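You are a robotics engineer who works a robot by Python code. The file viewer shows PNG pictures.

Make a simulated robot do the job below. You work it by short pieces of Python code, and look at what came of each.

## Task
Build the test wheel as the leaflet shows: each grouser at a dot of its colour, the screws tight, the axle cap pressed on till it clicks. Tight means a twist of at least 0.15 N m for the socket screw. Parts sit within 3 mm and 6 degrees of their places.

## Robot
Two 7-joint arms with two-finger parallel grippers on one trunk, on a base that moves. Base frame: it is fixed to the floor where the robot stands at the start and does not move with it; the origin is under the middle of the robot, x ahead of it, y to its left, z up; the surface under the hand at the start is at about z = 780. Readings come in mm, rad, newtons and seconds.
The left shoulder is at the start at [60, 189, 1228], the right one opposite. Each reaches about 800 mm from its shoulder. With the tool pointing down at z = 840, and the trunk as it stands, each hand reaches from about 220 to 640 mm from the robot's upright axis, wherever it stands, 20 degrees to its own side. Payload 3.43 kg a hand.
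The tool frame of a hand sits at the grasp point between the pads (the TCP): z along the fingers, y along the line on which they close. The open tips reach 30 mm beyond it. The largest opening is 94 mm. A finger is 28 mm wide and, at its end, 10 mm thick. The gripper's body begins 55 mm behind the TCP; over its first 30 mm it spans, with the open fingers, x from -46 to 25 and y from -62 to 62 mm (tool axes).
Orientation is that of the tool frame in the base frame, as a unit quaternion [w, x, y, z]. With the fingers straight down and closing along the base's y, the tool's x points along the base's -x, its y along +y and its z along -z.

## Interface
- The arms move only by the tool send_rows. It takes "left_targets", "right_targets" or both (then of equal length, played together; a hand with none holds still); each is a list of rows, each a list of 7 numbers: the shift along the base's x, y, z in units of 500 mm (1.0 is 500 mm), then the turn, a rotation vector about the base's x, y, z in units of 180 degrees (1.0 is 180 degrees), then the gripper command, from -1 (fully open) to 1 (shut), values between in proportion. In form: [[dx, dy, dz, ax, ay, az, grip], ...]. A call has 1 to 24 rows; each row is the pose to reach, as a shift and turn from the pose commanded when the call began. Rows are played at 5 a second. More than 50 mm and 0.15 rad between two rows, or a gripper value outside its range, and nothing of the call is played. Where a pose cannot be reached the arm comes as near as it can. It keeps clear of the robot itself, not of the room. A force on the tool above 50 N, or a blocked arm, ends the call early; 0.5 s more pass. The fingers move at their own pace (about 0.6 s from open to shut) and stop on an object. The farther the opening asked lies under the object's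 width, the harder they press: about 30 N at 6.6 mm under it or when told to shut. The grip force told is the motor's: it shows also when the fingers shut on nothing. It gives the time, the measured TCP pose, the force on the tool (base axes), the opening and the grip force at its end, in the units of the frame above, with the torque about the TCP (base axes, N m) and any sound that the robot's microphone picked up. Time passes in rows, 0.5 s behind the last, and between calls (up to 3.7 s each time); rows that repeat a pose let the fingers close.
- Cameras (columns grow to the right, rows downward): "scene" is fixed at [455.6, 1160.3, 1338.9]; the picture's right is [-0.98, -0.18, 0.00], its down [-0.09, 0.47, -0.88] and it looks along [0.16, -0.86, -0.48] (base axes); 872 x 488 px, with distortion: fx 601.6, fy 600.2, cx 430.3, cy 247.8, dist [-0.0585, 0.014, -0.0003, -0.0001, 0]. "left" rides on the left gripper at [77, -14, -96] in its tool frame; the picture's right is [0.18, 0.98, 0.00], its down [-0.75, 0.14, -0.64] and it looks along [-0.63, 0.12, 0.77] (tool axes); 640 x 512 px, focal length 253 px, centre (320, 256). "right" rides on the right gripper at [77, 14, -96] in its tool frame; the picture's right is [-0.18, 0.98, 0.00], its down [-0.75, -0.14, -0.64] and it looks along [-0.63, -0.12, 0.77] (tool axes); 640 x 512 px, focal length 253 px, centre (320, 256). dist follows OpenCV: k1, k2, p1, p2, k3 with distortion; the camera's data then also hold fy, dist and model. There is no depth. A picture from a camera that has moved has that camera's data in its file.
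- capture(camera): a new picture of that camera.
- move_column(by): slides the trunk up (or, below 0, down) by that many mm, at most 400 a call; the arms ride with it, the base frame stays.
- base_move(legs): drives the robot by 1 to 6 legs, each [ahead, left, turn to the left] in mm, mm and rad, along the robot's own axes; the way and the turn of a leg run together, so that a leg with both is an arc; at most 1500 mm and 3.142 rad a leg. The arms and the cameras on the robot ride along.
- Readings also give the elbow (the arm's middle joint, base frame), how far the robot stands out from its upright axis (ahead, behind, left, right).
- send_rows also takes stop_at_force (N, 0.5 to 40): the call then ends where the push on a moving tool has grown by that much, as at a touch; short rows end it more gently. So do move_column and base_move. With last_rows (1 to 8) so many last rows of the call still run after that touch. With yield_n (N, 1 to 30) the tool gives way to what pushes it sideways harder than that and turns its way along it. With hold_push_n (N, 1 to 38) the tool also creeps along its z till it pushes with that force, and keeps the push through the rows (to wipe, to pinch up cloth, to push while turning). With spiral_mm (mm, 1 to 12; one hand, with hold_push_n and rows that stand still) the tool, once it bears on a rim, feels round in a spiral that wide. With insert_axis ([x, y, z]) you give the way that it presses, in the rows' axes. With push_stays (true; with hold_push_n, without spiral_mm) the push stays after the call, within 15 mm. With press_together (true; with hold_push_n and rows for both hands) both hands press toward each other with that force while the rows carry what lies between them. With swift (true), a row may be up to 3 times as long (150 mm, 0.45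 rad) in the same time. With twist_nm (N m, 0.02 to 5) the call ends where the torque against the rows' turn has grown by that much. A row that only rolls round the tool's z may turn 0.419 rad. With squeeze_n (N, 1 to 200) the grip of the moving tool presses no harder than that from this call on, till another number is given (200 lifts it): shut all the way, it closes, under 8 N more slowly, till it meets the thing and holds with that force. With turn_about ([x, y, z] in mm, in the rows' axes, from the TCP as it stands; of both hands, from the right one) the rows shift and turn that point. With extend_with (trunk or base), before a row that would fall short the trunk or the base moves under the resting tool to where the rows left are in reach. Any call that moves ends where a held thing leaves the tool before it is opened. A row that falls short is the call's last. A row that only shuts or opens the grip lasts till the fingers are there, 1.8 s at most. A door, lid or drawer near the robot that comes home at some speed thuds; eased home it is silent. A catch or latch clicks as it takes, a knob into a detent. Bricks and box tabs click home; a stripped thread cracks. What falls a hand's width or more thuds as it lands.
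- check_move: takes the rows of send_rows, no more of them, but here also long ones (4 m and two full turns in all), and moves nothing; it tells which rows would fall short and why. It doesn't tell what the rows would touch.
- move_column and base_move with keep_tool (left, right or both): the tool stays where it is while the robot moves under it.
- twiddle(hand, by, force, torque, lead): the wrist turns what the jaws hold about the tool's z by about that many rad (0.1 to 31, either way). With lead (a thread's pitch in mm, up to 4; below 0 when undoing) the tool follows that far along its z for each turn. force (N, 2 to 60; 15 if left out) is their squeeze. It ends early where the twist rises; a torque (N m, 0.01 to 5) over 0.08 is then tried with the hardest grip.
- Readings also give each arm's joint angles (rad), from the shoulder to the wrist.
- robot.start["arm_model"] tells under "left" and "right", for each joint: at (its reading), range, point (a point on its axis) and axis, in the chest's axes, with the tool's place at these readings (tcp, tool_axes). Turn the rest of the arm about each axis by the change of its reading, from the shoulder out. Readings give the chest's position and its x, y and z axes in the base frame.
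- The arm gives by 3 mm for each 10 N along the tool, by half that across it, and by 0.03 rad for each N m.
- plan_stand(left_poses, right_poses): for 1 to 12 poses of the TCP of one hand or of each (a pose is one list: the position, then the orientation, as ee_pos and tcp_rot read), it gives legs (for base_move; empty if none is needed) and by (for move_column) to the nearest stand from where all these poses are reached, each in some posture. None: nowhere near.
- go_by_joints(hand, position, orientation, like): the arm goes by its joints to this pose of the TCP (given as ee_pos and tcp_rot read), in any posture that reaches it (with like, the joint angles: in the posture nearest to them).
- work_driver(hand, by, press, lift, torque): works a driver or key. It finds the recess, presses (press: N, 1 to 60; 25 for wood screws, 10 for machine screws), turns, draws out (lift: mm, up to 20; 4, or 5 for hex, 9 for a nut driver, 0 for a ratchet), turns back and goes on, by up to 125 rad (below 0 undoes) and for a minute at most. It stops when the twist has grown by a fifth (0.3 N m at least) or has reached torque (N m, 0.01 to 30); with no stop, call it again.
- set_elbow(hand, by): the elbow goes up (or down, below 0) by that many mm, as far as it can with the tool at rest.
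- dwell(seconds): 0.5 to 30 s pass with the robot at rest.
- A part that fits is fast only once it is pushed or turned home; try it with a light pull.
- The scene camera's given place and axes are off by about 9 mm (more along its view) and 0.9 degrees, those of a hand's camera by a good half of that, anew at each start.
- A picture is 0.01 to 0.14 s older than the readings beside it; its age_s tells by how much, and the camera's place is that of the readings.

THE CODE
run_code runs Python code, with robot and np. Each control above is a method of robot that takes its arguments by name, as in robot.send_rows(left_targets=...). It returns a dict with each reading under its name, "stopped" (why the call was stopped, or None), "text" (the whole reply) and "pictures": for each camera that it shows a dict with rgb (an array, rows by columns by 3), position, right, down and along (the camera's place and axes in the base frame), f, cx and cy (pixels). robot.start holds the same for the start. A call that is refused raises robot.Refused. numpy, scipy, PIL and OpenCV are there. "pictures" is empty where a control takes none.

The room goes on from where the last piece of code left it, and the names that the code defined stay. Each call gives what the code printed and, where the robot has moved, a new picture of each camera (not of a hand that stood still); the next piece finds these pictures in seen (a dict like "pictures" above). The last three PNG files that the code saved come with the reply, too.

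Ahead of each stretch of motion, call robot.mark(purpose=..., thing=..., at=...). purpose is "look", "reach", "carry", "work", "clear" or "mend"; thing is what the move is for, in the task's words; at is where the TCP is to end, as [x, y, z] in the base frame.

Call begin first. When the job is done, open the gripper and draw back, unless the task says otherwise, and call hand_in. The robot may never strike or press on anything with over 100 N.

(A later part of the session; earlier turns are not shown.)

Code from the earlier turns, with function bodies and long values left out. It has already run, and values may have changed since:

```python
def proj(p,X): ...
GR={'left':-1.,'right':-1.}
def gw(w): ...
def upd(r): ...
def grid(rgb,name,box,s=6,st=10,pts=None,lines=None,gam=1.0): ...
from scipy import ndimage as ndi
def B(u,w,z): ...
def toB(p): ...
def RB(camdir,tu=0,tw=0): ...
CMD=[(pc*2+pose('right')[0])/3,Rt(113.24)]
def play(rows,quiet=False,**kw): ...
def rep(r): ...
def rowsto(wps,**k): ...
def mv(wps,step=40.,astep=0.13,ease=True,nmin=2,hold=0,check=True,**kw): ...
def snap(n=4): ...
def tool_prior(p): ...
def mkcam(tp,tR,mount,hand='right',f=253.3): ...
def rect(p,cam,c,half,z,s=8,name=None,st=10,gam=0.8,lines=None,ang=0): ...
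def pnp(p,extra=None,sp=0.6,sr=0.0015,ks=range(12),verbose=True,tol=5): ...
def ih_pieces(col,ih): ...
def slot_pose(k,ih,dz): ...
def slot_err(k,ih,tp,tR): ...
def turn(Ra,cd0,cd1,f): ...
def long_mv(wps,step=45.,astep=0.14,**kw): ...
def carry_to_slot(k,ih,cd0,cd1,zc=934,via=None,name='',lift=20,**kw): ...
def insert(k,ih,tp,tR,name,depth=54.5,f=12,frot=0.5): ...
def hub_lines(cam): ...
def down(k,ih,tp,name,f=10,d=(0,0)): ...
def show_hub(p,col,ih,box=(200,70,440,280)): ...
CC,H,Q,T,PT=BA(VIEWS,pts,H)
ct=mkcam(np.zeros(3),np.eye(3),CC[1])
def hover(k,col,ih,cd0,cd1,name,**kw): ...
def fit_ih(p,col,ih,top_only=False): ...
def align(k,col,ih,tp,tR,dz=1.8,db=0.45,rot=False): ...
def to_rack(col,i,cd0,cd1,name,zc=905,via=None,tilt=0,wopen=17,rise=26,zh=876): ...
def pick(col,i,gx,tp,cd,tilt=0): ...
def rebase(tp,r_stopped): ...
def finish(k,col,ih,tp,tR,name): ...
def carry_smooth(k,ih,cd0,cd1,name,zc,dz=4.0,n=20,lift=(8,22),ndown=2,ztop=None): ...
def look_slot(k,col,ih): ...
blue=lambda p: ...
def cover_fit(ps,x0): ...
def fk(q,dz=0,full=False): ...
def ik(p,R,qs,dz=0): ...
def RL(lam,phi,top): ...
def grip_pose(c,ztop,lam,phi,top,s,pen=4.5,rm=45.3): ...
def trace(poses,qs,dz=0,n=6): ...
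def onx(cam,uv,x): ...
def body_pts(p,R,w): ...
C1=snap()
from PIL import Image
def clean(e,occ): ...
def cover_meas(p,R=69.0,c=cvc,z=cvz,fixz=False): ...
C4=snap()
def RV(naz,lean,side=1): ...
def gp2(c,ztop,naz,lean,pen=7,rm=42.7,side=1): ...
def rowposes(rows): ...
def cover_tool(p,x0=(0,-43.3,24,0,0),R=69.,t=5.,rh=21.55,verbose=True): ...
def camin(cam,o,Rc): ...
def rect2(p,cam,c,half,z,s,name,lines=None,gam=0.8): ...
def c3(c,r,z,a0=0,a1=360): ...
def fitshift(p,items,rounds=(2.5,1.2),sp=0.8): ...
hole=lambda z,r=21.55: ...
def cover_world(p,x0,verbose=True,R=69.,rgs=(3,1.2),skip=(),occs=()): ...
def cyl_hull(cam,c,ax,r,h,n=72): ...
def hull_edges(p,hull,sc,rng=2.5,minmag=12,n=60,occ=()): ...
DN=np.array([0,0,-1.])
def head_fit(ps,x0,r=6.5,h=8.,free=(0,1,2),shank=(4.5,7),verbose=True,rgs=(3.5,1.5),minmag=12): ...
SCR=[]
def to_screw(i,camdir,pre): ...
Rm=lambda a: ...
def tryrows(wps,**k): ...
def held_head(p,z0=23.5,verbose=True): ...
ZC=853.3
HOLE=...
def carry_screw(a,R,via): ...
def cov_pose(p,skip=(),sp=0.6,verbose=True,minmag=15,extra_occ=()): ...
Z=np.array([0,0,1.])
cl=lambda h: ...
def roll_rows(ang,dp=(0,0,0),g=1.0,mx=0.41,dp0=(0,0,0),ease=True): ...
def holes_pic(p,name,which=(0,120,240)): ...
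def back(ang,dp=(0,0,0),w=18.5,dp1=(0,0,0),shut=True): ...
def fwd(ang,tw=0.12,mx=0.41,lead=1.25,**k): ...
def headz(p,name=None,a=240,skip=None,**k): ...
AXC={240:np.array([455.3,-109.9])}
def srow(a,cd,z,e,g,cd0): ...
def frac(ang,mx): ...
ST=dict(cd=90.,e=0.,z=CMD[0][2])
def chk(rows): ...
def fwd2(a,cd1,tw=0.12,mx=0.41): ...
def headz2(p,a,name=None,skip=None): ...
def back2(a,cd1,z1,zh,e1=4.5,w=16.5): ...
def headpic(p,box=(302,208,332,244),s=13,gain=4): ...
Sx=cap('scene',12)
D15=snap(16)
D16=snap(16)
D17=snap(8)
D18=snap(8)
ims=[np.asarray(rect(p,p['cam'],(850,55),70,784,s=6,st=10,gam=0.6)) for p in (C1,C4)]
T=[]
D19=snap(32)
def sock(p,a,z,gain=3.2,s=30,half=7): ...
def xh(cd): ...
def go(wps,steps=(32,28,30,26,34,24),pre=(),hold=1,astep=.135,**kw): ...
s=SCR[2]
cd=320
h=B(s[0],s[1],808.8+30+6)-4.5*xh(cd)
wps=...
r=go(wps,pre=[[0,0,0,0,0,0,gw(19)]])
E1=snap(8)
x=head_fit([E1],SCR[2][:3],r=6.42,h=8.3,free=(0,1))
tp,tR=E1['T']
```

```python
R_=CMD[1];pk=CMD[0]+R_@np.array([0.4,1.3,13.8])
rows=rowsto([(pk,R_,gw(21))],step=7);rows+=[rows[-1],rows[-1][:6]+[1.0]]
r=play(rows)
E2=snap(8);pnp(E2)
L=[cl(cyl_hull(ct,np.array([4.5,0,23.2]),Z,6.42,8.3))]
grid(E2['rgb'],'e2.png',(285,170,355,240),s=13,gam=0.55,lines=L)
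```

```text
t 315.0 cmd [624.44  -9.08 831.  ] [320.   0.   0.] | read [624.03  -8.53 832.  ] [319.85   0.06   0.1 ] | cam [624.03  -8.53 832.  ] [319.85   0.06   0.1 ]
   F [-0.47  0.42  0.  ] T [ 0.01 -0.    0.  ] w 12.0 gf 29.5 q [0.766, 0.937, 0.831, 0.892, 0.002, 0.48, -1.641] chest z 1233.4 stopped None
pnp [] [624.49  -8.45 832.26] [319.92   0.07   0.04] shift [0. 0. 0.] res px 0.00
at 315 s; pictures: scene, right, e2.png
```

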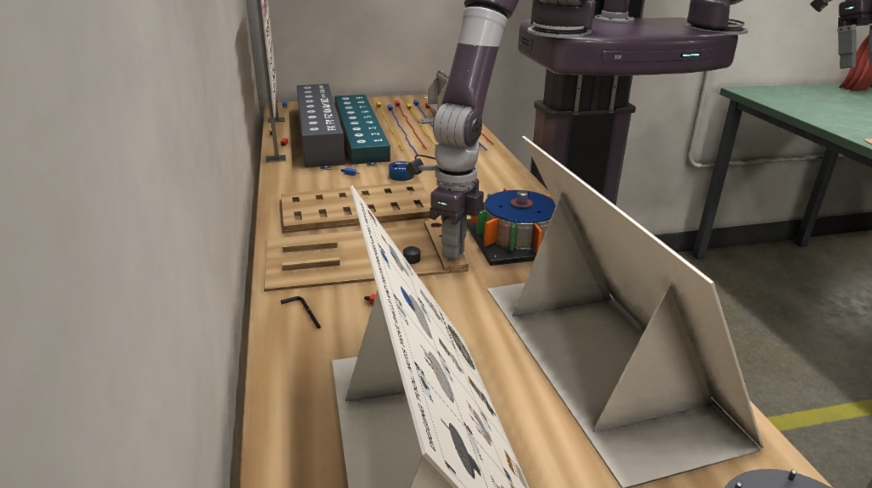

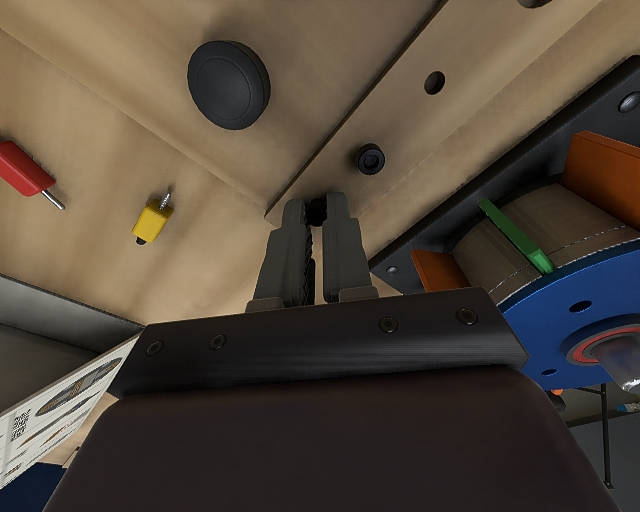

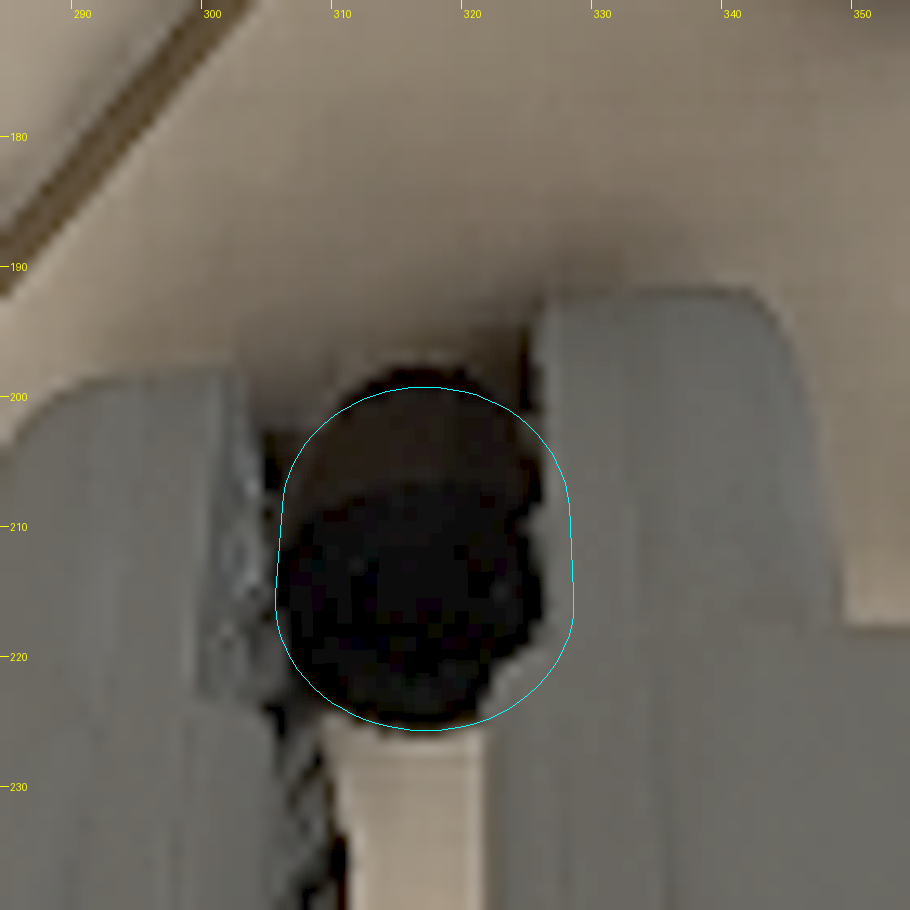

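```python
cd=403;a=120
h=B(*HOLE[a],ZC+47.5+4)-4.4*xh(cd)
robot.mark(purpose="carry",thing="socket screw",at=[float(v) for v in h-[0,0,15]])
wps=[(CMD[0]+[0,0,16],CMD[1],1.0),(B(612,-18,888),RB(335),1.0),(B(565,-34,914),RB(357),1.0),(B(490,-40,919),RB(388),1.0),(h+[0,0,9],RB(cd),1.0),(h,RB(cd),1.0)]
r=go(wps,steps=(22,24,20,26))
E3=snap(12)
def head_occ(p,done): return [cyl_hull(mkcam(*tool_prior(p),CC[1]),B(*HOLE[k],861.5),DN,7.5,8.5) for k in done]
tp,tR=cov_pose(E3,skip=(120,240),extra_occ=head_occ(E3,[240]))
ht=tR.T@(B(*HOLE[a],ZC)-tp);print('hole in tool',ht)
L=[cl(cyl_hull(ct,np.array([4.4,0,23.1]),Z,6.42,8.3)),cl(cyl_hull(ct,np.array([4.4,0,31.1]),Z,3.75,13)),proj(E3['cam'],c3(HOLE[a],4.6,ZC))]
grid(E3['rgb'],'e3a.png',(293,175,343,235),s=17,gam=0.5,lines=L)
grid(E3['rgb'],'e3b.png',(293,175,343,235),s=17,gam=0.5)
```

```text
t 318.2 cmd [452.34 -41.42 904.8 ] [43.  0.  0.] | read [452.17 -39.77 905.9 ] [42.82 -0.17  0.32] | cam [452.17 -39.77 905.9 ] [42.82 -0.17  0.32]
   F [-0.43 -0.25  0.2 ] T [-0.   -0.01  0.02] w 11.9 gf 30.1 q [0.431, 0.297, 1.168, 1.431, 0.012, 0.241, -2.763] chest z 1231.3 stopped None
pose [451.77 -39.63 906.09] [42.84 -0.12  0.27] shift [ 0.    0.03 -0.46] [69, 20] 0.211
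hole in tool [ 3.5   1.94 52.79]
at 318 s; pictures: scene, right, e3a.png, e3b.png
```

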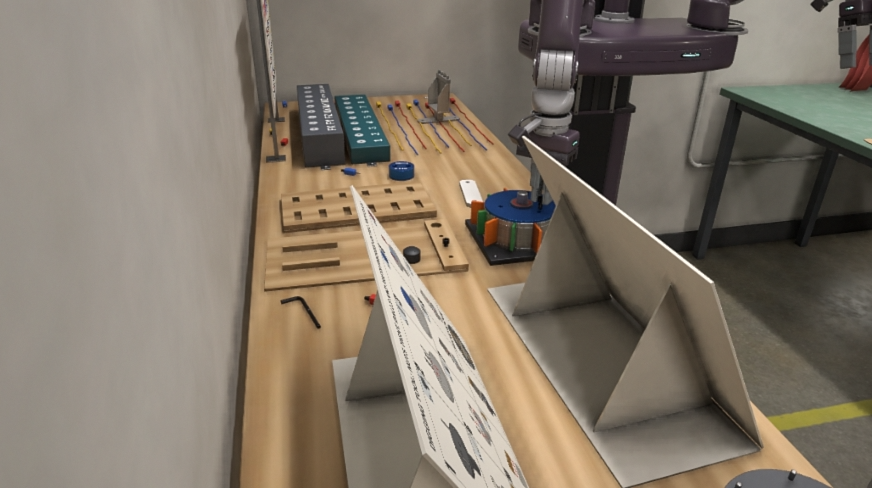

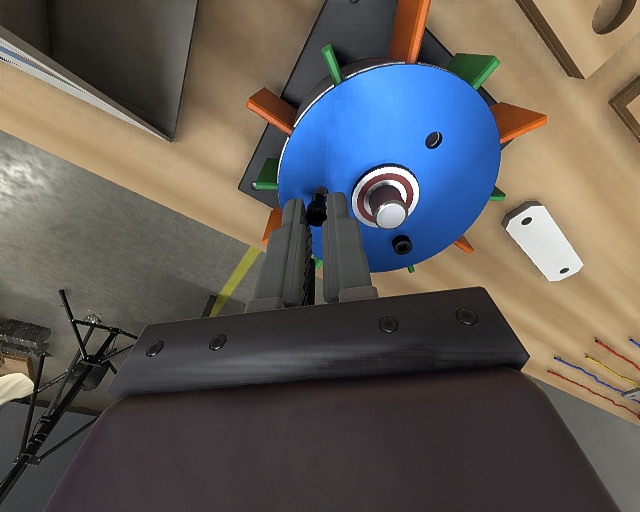

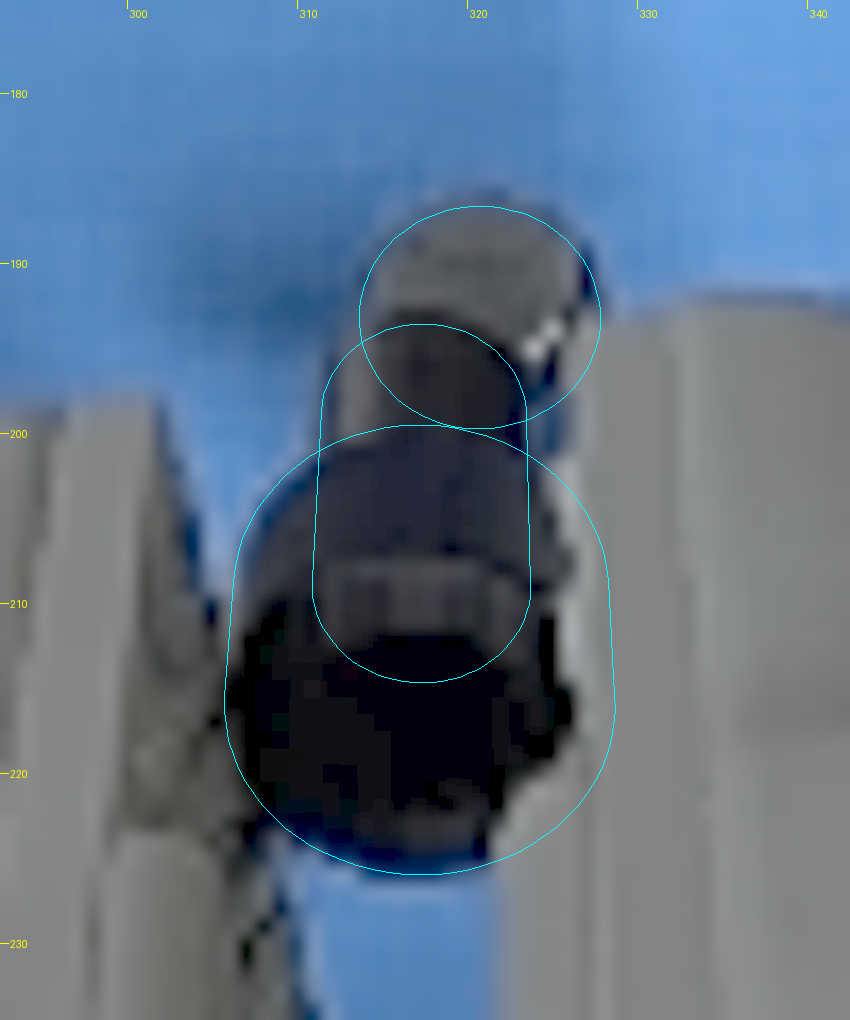

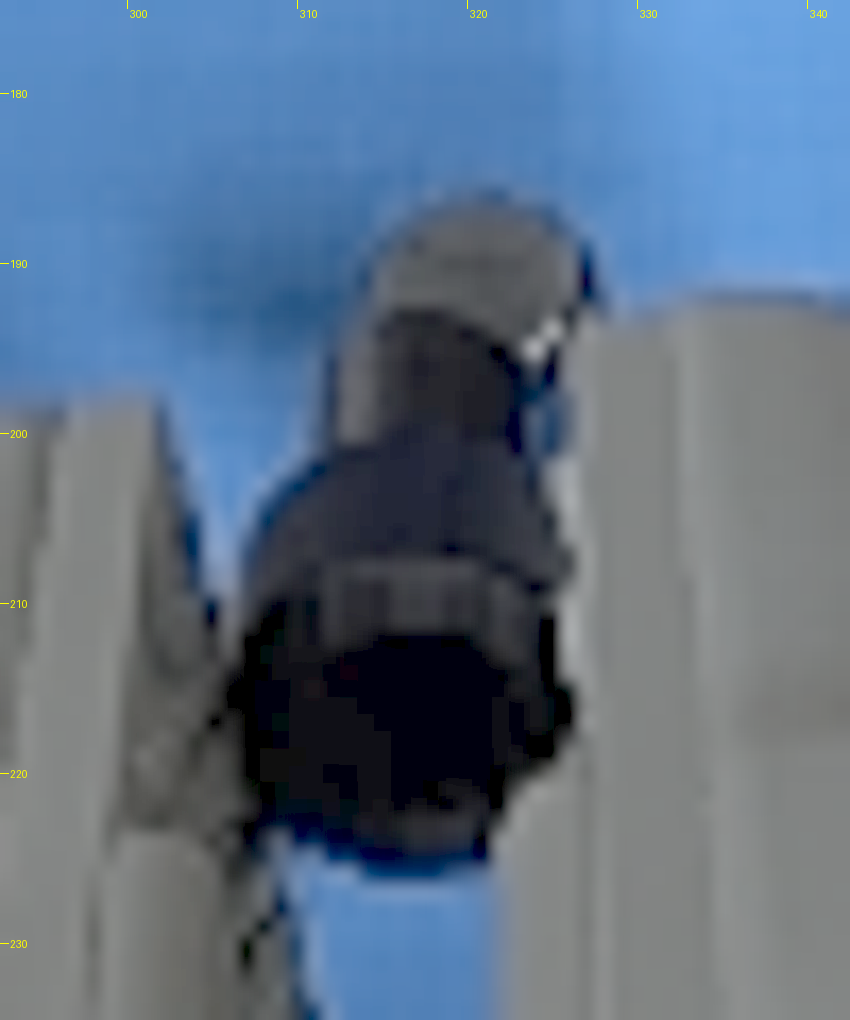

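```python
def insert_screw(a,sx,done,first):
    ht=first
    d=0.72*(CMD[1]@np.array([ht[0]-sx,ht[1],0]));dz=ht[2]-45.3-2.0
    r=mv([(CMD[0]+d+[0,0,-dz],CMD[1],1.0)],step=4,hold=1,stop_at_force=3)
    p=snap(8);tp,tR=cov_pose(p,skip=tuple([a]+done),extra_occ=head_occ(p,done));ht=tR.T@(B(*HOLE[a],ZC)-tp);print('hole in tool',ht)
    e=np.array([ht[0]-sx,ht[1],0])
    if r['stopped'] or np.linalg.norm(e)>1.1: return r,p
    d=(0.5*(CMD[1]@e)) if np.linalg.norm(e)>0.45 else np.zeros(3)
    tot=ht[2]-36.2
    ds=list(np.arange(1.2,tot+1.9,1.5))
    r=play([list((d+[0,0,-q])/500)+[0,0,0,1.0] for q in ds],stop_at_force=3)
    p=snap(8);tp,tR=cov_pose(p,skip=tuple([a]+done),extra_occ=head_occ(p,done));print('hole in tool',tR.T@(B(*HOLE[a],ZC)-tp))
    return r,p
r,E4=insert_screw(120,4.45,[240],ht)
grid(E4['rgb'],'e4.png',(293,175,343,235),s=17,gam=0.5)
```

```text
t 319.1 cmd [452.79 -42.91 899.31] [43.  0.  0.] | read [452.29 -42.01 900.4 ] [42.82 -0.02  0.11] | cam [452.29 -42.01 900.4 ] [42.82 -0.02  0.11]
   F [-1.16 -0.15  0.8 ] T [-0.01  0.   -0.01] w 11.9 gf 29.9 q [0.435, 0.316, 1.175, 1.421, 0.012, 0.227, -2.765] chest z 1231.3 stopped None
pose [451.92 -40.86 900.85] [42.8   0.    0.15] shift [-0.42  1.36  0.49] [69, 20] 0.19
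hole in tool [ 4.24  0.77 47.56]
t 321.4 cmd [452.97 -43.26 886.11] [43.  0.  0.] | read [450.84 -42.36 890.8 ] [42.82  0.09  0.13] | cam [450.84 -42.36 890.8 ] [42.82  0.09  0.13]
   F [ 0.91  1.35 -0.9 ] T [-0.01 -0.04  0.  ] w 12.0 gf 30.1 q [0.435, 0.351, 1.182, 1.398, 0.012, 0.208, -2.765] chest z 1231.3 stopped stopped in row 9 (right hand): the force on the tool changed by as much as was asked; the commanded pose now lies on the row's line, as far along as the tool got
  >> stopped in row 9 (right hand): the force on the tool changed by as much as was asked; the commanded pose now lies on the row's line, as far along as the tool got
pose [451.88 -41.06 890.81] [42.85  0.1   0.21] shift [ 0.06  1.29 -0.18] [68, 20] 0.151
hole in tool [ 4.35  0.61 37.52]
at 321 s; pictures: scene, right, e4.png
```

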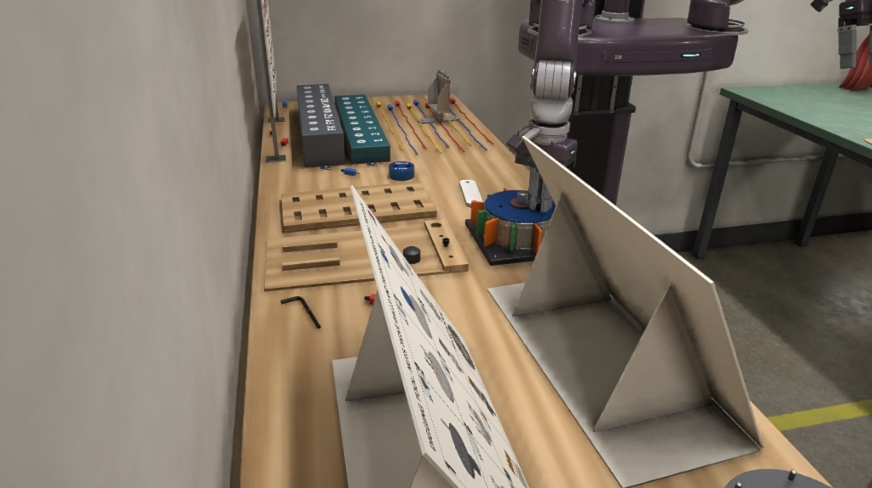

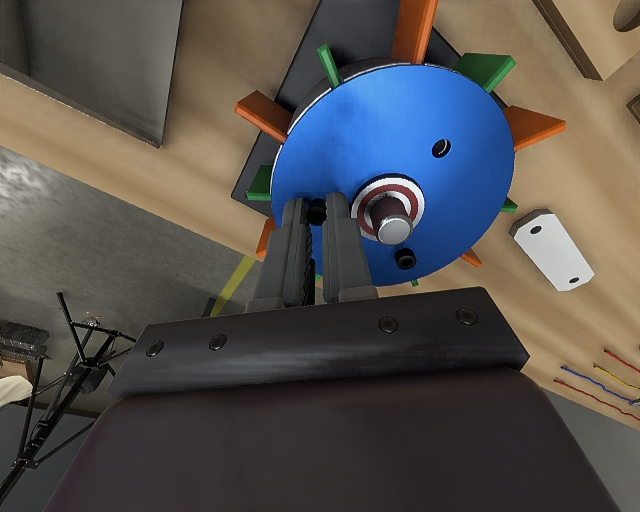

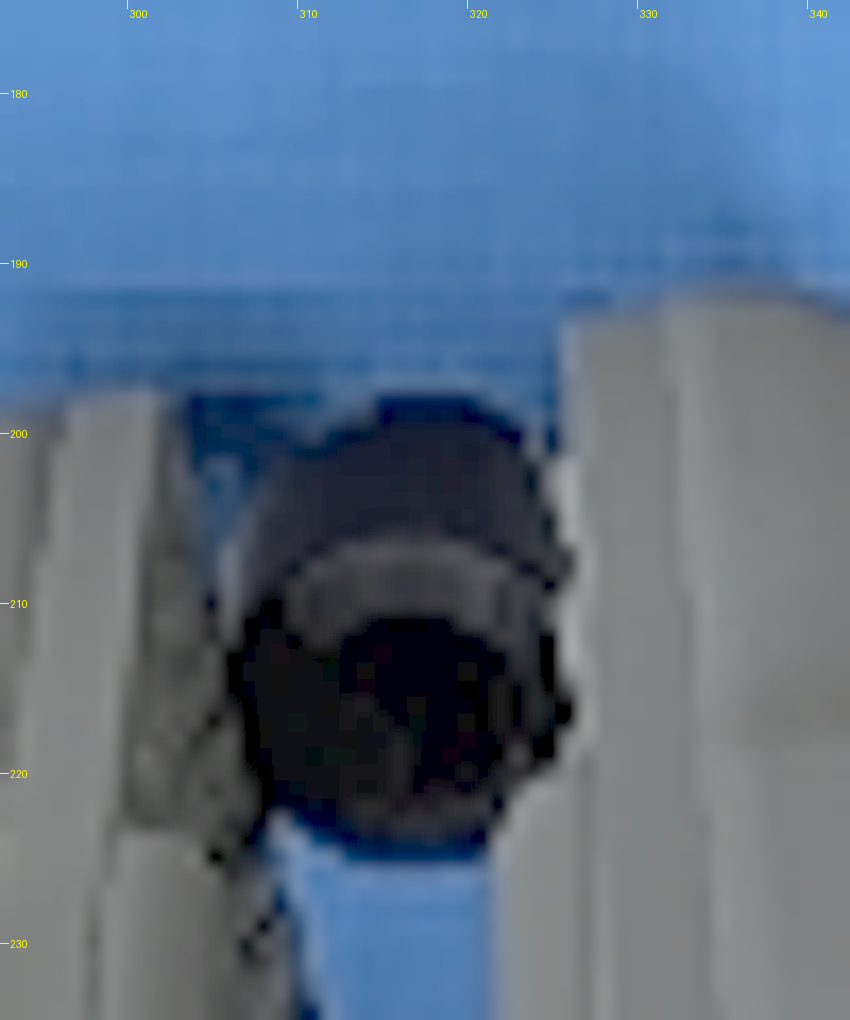

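```python
CMD[0][2]=889.9
AXC[120]=np.array([456.05,-39.8]);ST.update(cd=403.,e=-4.45,z=889.9)
robot.mark(purpose="work",thing="socket screw",at=[float(v) for v in B(*HOLE[120],885)])
_rep=rep
def rep_short(r):
    print('t',r['time_s'],'z',r['right_ee_pos'][2],'F',toB(r['right_wrist_force']),'Tz',r['right_ft_torque'][2],'w',r['right_width'],'q',np.round(r['right_joint angles'],2)[[2,4,5,6]],r['stopped'] or '')
def headz3(p,a,done):
    tp,tR=cov_pose(p,skip=tuple([a]+done),extra_occ=head_occ(p,done),verbose=False);h=tR.T@(B(*HOLE[a],ZC+9)-tp)
    lo=proj(ct,np.array([[h[0]-6.3,0,33.],[h[0]-6.3,0,17.]]))[:,1]
    col=p['rgb'][:,314:320,2].astype(float).mean(1);v=np.linspace(lo[0],lo[1],201);g=np.gradient(ndi.map_coordinates(col,[v],order=3),v);ve=v[g.argmax()]
    zz=np.linspace(17,36,191);zt=zz[np.argmin(np.abs(proj(ct,np.c_[0*zz+h[0]-6.3,0*zz,zz+0.3])[:,1]-ve))]
    print('    tcp z %.1f hole in tool'%tp[2],h[:2],'row %.1f top in tool %.1f -> z %.2f'%(ve,zt,tp[2]-zt))
rep=rep_short
TURN=0
for i in range(4):
    if i:
        r=back2(120,403,max(ST['z'],885.0),max(ST['z'],889.6),e1=-4.45)
        if r['stopped']: break
    p=snap(4);headz3(p,120,[240])
    r=fwd2(120,197,tw=0.12)
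    p=snap(4);headz3(p,120,[240])
    if r['stopped']: break
    TURN+=206
print(TURN,ST)
```

```text
tcp z 890.8 hole in tool [4.4  0.63] row 225.4 top in tool 23.5 -> z 867.32
t 323.8 z 888.8 F [ 1.09 -0.25 -1.4 ] Tz 0.02 w 12.0 q [1.14 0.   0.23 0.83] 
    tcp z 888.6 hole in tool [ 3.95 -0.38] row 225.7 top in tool 23.9 -> z 864.74
t 327.3 z 888.3 F [-0.29  1.1   1.3 ] Tz 0.0 w 12.1 q [ 1.15  0.02  0.21 -2.78] 
    tcp z 889.5 hole in tool [4.04 0.31] row 225.7 top in tool 23.7 -> z 865.79
t 329.7 z 887.5 F [-1.81  0.35 -0.2 ] Tz -0.02 w 12.0 q [1.09 0.   0.22 0.82] 
    tcp z 888.5 hole in tool [ 3.66 -0.47] row 225.6 top in tool 24.4 -> z 864.12
t 333.5 z 888.2 F [ 0.52 -2.08 -1.  ] Tz 0.04 w 11.9 q [ 1.04  0.01  0.16 -2.76] 
    tcp z 889.0 hole in tool [4.41 0.37] row 225.4 top in tool 23.5 -> z 865.50
t 335.9 z 886.3 F [-1.93  1.59 -0.5 ] Tz 0.01 w 11.9 q [1.   0.01 0.18 0.82] 
    tcp z 886.8 hole in tool [ 4.3 -0.3] row 225.5 top in tool 23.6 -> z 863.18
t 339.4 z 887.9 F [-0.72 -0.67 -0.2 ] Tz 0.05 w 12.1 q [ 1.    0.03  0.16 -2.79] 
    tcp z 888.8 hole in tool [4.   0.51] row 225.6 top in tool 24.0 -> z 864.82
t 341.9 z 886.1 F [-3.29  0.44  2.2 ] Tz 0.04 w 12.1 q [ 1.   -0.01  0.19  0.84] 
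    tcp z 888.7 hole in tool [ 3.64 -0.9 ] row 225.5 top in tool 24.5 -> z 864.22
824 {'cd': 197, 'e': -4.45, 'z': np.float64(887.0388888888887)}
at 342 s; pictures: scene, right
```

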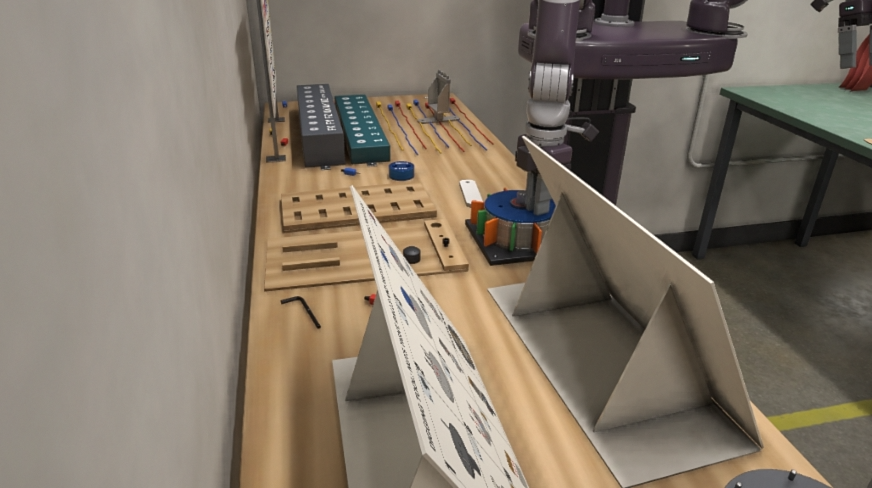

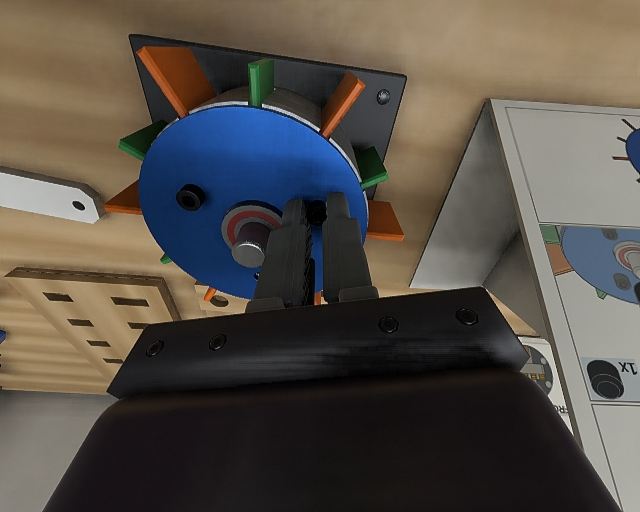

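```python
for i in range(4):
    r=back2(120,403,max(ST['z'],885.0),max(ST['z'],889.6),e1=-4.45)
    if r['stopped']: break
    p=snap(4);headz3(p,120,[240])
    r=fwd2(120,197,tw=0.1)
    p=snap(4);headz3(p,120,[240])
    if r['stopped']: break
    TURN+=206
print(TURN,ST);_rep(r)
```

```text
t 345.2 z 887.0 F [ 0.67 -1.49  2.3 ] Tz -0.04 w 11.5 q [ 0.9   0.05  0.12 -2.81] 
    tcp z 887.9 hole in tool [3.98 0.41] row 225.4 top in tool 24.1 -> z 863.79
t 347.6 z 886.5 F [-0.48  0.64  0.3 ] Tz -0.01 w 11.5 q [0.88 0.01 0.16 0.81] 
    tcp z 887.8 hole in tool [ 3.8  -0.72] row 225.5 top in tool 24.4 -> z 863.45
t 351.1 z 887.0 F [-0.38  1.14 -0.1 ] Tz 0.01 w 12.2 q [ 0.87  0.    0.12 -2.76] 
    tcp z 887.5 hole in tool [3.92 0.5 ] row 225.5 top in tool 24.1 -> z 863.44
t 353.5 z 885.7 F [-1.24 -1.1   0.1 ] Tz -0.04 w 12.2 q [0.82 0.01 0.13 0.81] 
    tcp z 887.3 hole in tool [ 3.72 -1.  ] row 225.5 top in tool 24.4 -> z 862.92
t 357.0 z 886.2 F [0.02 1.3  2.6 ] Tz 0.0 w 11.6 q [ 0.36 -0.21 -0.02 -2.55] 
    tcp z 887.2 hole in tool [4.08 0.64] row 225.5 top in tool 24.0 -> z 863.16
t 359.5 z 884.6 F [-1.22  0.96  2.3 ] Tz 0.08 w 11.7 q [ 0.26  1.4  -0.   -0.57] 
    tcp z 884.1 hole in tool [ 3.8  -0.16] row 225.5 top in tool 24.3 -> z 859.76
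t 363.2 z 885.6 F [ 0.52 -1.31 -0.3 ] Tz 0.03 w 12.1 q [ 0.4  -0.54 -0.   -2.22] 
    tcp z 886.2 hole in tool [3.48 0.6 ] row 226.5 top in tool 23.8 -> z 862.43
t 364.3 z 885.7 F [-0.02 -1.3   0.1 ] Tz -0.07 w 11.7 q [ 0.4  -0.3  -0.01 -1.92] stopped in row 3 (right hand): the torque grew by the amount asked; the commanded pose is now the measured one
    tcp z 886.2 hole in tool [4.6  0.39] row 225.5 top in tool 23.2 -> z 862.96
1442 {'cd': 197, 'e': -4.45, 'z': np.float64(884.2847222222222)}
t 364.3 cmd [460.31 -38.5  884.28] [197.   0.   0.] | read [451.62 -38.01 885.7 ] [12.54  0.01  0.11] | cam [451.62 -38.01 885.7 ] [12.54  0.01  0.11]
   F [-0.02 -1.3   0.1 ] T [-0.04  0.03 -0.07] w 11.7 gf 29.9 q [0.429, 0.796, 0.401, 1.948, -0.302, -0.007, -1.916] chest z 1224.8 stopped stopped in row 3 (right hand): the torque grew by the amount asked; the commanded pose is now the measured one
  >> stopped in row 3 (right hand): the torque grew by the amount asked; the commanded pose is now the measured one
at 364 s; pictures: scene, right
```

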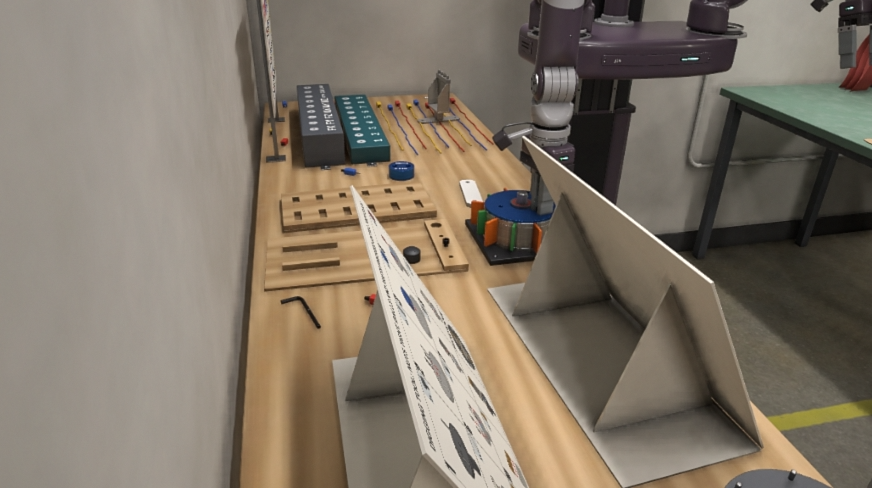

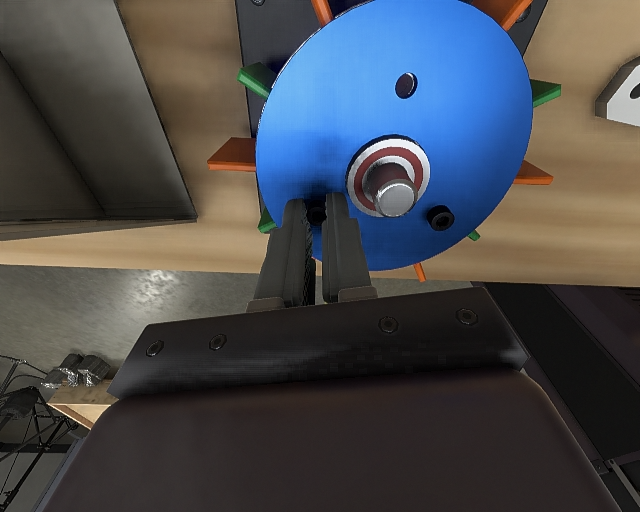

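```python
rep=_rep
p=snap(6);tp,tR=tool_prior(p);CMD[0]=tp.copy();CMD[1]=tR.copy()
s=SCR[1];cd=325
h=B(s[0],s[1]-0.8,808.8+30+6)-4.5*xh(cd)
robot.mark(purpose="reach",thing="socket screw",at=[float(v) for v in h-[0,0,13]])
GR['right']=gw(17)
wps=[(CMD[0]+[0,0,14],RB(372.5),gw(17)),(B(468,-36,919),RB(366),gw(19)),(B(540,-40,917),RB(350),gw(21)),(B(602,-46,884),RB(333),gw(22)),(h+B(-2,0,10),RB(cd),gw(22)),(h,RB(cd),gw(22))]
r=go(wps,pre=[[0,0,0,0,0,0,gw(17)]])
F1=snap(8);pnp(F1)
x=head_fit([F1],SCR[1][:3],r=6.42,h=8.3,free=(0,1))
tp,tR=F1['T'];ht=tR.T@(B(*x[:3])-tp);print('head in tool',ht)
grid(F1['rgb'],'f1.png',(250,150,380,260),s=8,gam=0.7,lines=[cyl_hull(F1['cam'],B(*x[:3]),DN,6.42,8.3)[:,0]])
```

```text
t 367.2 cmd [623.74 -49.02 844.8 ] [325.  -0.  -0.] | read [624.65 -50.73 843.1 ] [325.4    0.16   0.04] | cam [624.65 -50.73 843.1 ] [325.4    0.16   0.04]
   F [ 0.33 -0.25  0.2 ] T [ 0.01 -0.01  0.01] w 21.7 gf 0.1 q [0.84, 1.197, 0.014, 1.709, 0.003, 0.218, -1.812] chest z 1223.7 stopped None
pnp [] [623.96 -51.38 843.25] [325.46   0.15   0.04] shift [0. 0. 0.] res px 0.00
head [627.55 -51.36 808.92   6.42   8.3 ] [45] med px 0.15
head in tool [ 2.88 -1.98 34.34]
at 367 s; pictures: scene, right, f1.png
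```

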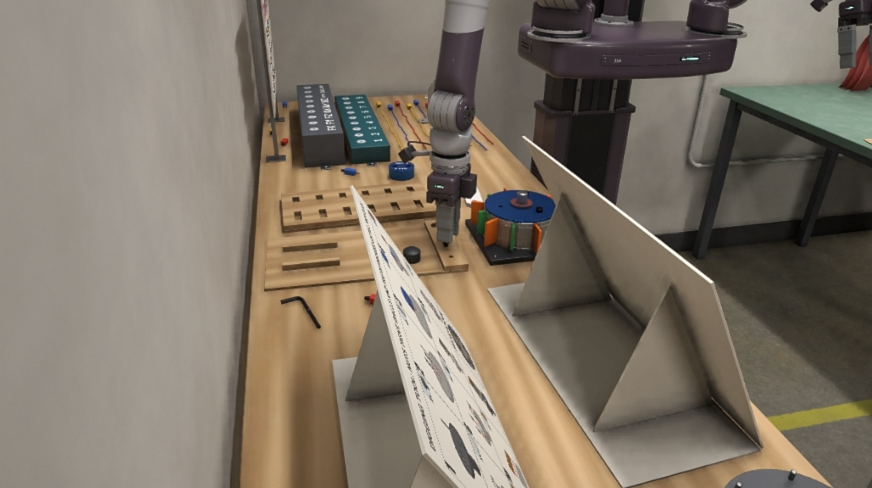

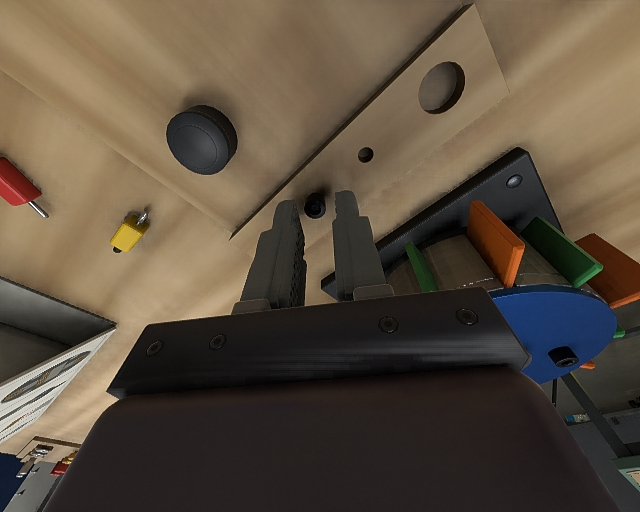

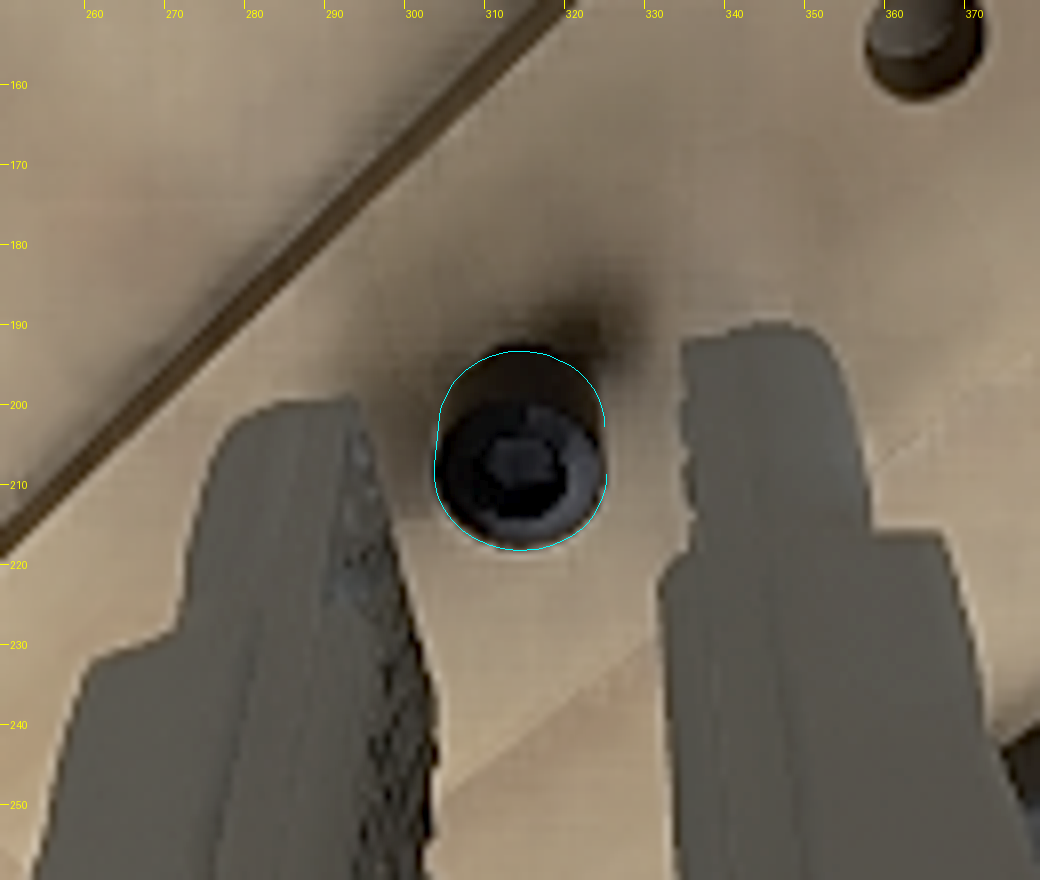

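```python
R_=CMD[1];pk=CMD[0]+R_@np.array([-1.3,-1.7,11.2])
rows=rowsto([(pk,R_,gw(21))],step=6);rows+=[rows[-1],rows[-1][:6]+[1.0]]
r=play(rows)
F2=snap(8);pnp(F2)
L=[cl(cyl_hull(ct,np.array([4.5,0,23.2]),Z,6.42,8.3))]
grid(F2['rgb'],'f2.png',(285,170,355,240),s=13,gam=0.55,lines=L)
```

```text
t 368.8 cmd [623.65 -46.88 833.6 ] [325.  -0.  -0.] | read [625.44 -48.9  832.6 ] [325.51   0.1   -0.06] | cam [625.44 -48.9  832.6 ] [325.51   0.1   -0.06]
   F [0.34 0.29 1.  ] T [0.01 0.02 0.01] w 11.9 gf 30.1 q [0.834, 1.232, 0.014, 1.672, 0.0, 0.222, -1.805] chest z 1223.7 stopped None
pnp [] [624.85 -48.61 832.79] [325.55   0.09   0.  ] shift [0. 0. 0.] res px 0.00
at 369 s; pictures: scene, right, f2.png
```

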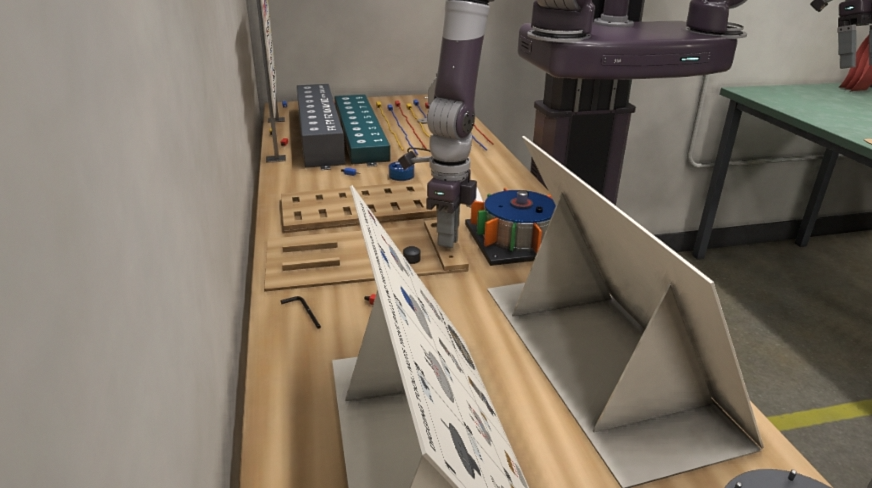

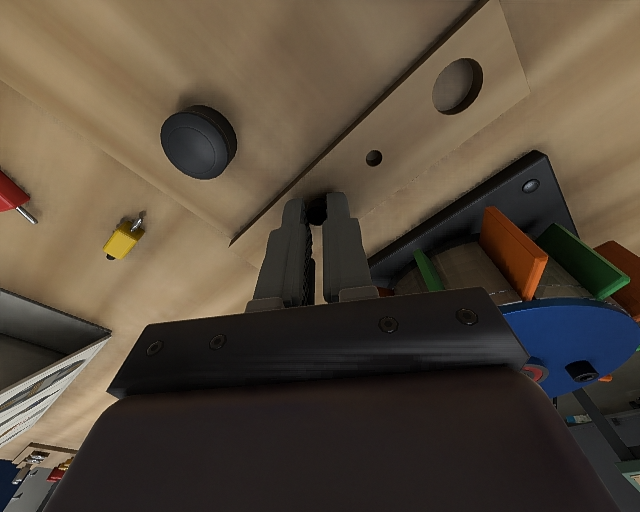

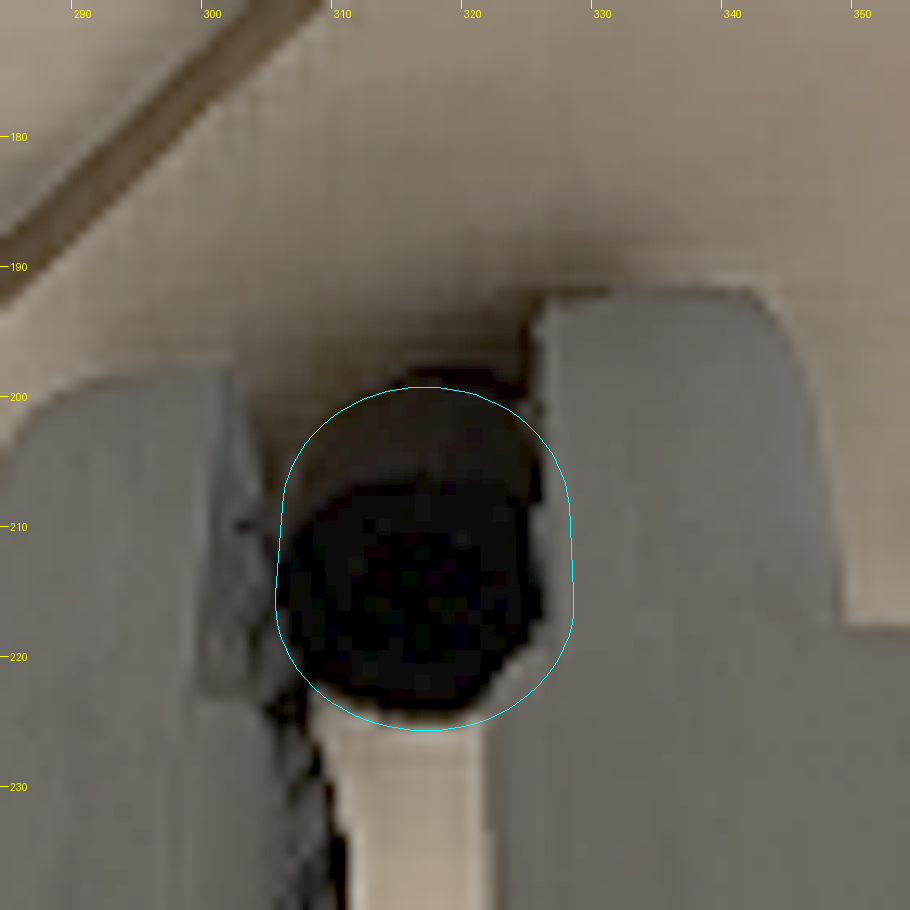

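```python
CMD[0]=CMD[0]+B(0.8,-2.4,-1.2);CMD[1]=RB(325.5)
cd=283;a=0
h=B(*HOLE[a],ZC+47.5+3)-4.7*xh(cd)+B(0,-0.6,0)
robot.mark(purpose="carry",thing="socket screw",at=[float(v) for v in h-[0,0,14]])
wps=[(CMD[0]+[0,0,16],CMD[1],1.0),(B(615,-52,892),RB(314),1.0),(B(570,-61,912),RB(298),1.0),(h+B(6,0,9),RB(cd+1),1.0),(h,RB(cd),1.0)]
r=go(wps,steps=(24,22,20,26))
F3=snap(12)
tp,tR=cov_pose(F3,skip=(0,120,240),extra_occ=head_occ(F3,[240,120]))
ht=tR.T@(B(*HOLE[a],ZC)-tp);print('hole in tool',ht)
L=[cl(cyl_hull(ct,np.array([4.7,0,23.8]),Z,6.42,8.3)),cl(cyl_hull(ct,np.array([4.7,0,31.8]),Z,3.75,13.5)),proj(F3['cam'],c3(HOLE[a],4.6,ZC))]
grid(F3['rgb'],'f3a.png',(293,175,343,235),s=17,gam=0.5,lines=L)
```

```text
t 371.0 cmd [515.9  -70.11 903.8 ] [283.   0.   0.] | read [514.76 -68.87 905.4 ] [282.49   0.02   0.16] | cam [514.76 -68.87 905.4 ] [282.49   0.02   0.16]
   F [ 0.68  0.58 -0.6 ] T [0.   0.01 0.01] w 11.9 gf 29.6 q [0.651, 0.88, 0.134, 2.108, 0.068, 0.016, -0.939] chest z 1223.7 stopped None
pose [514.53 -68.1  905.56] [282.55   0.02   0.18] shift [ 0.34  0.48 -0.18] [69] 0.212
hole in tool [ 6.53 -1.02 52.24]
at 371 s; pictures: scene, right, f3a.png
```

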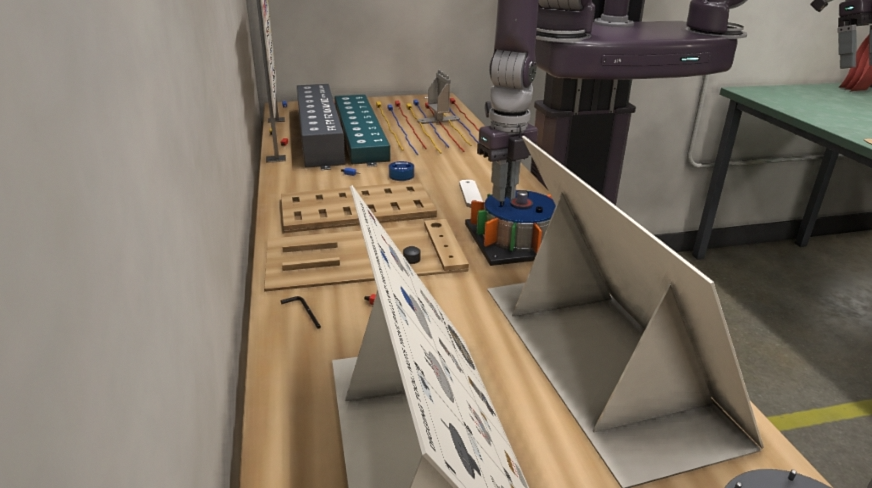

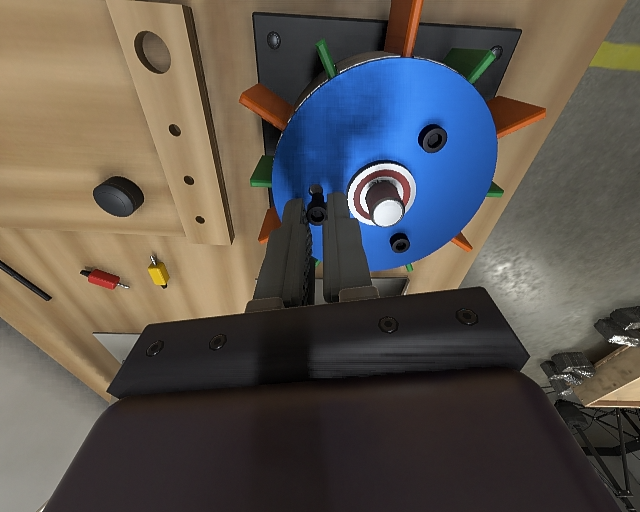

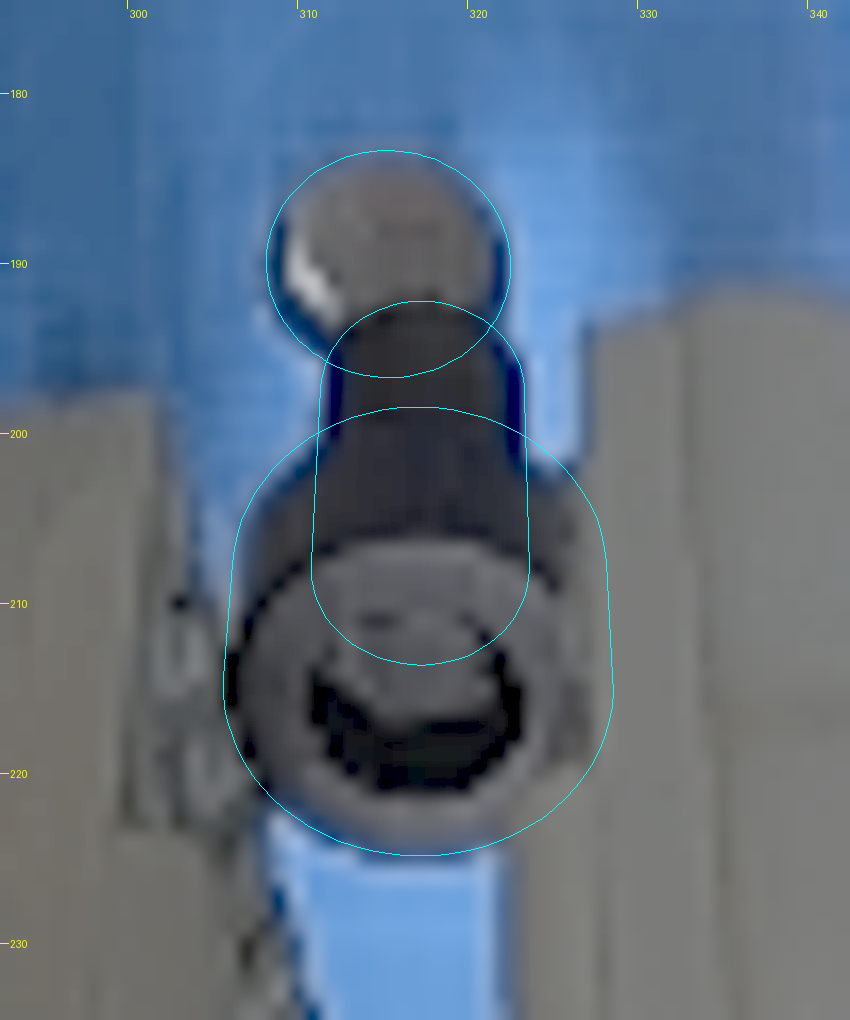

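```python
r,F4=insert_screw(0,4.7,[240,120],ht-[0,0,0.6])
grid(F4['rgb'],'f4.png',(293,175,343,235),s=17,gam=0.5,lines=[proj(F4['cam'],c3(HOLE[0],4.6,ZC))])
```

```text
t 371.9 cmd [516.91 -71.23 899.46] [283.   0.   0.] | read [515.56 -69.54 900.2 ] [282.65   0.18   0.15] | cam [515.56 -69.54 900.2 ] [282.65   0.18   0.15]
   F [-0.76 -0.76 -0.8 ] T [-0.01  0.01  0.01] w 11.9 gf 29.8 q [0.656, 0.89, 0.14, 2.1, 0.065, 0.007, -0.942] chest z 1223.7 stopped None
pose [515.96 -69.38 901.01] [282.64   0.16   0.15] shift [ 0.33 -0.12  0.2 ] [69] 0.142
hole in tool [ 4.91  0.21 47.7 ]
t 373.8 cmd [516.91 -71.23 886.26] [283.   0.   0.] | read [516.99 -71.02 892.9 ] [282.65   0.18   0.15] | cam [516.99 -71.02 892.9 ] [282.65   0.18   0.15]
   F [-0.62 -0.17  0.  ] T [-0.04 -0.01 -0.02] w 11.9 gf 30.3 q [0.656, 0.901, 0.169, 2.073, 0.052, -0.007, -0.932] chest z 1223.8 stopped stopped in row 7 (right hand): the force on the tool changed by as much as was asked; the commanded pose now lies on the row's line, as far along as the tool got
  >> stopped in row 7 (right hand): the force on the tool changed by as much as was asked; the commanded pose now lies on the row's line, as far along as the tool got
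pose [515.69 -69.96 893.12] [282.64   0.17   0.14] shift [-1.03  0.99  0.08] [63] 0.275
hole in tool [ 4.38 -0.2  39.81]
at 374 s; pictures: scene, right, f4.png
```

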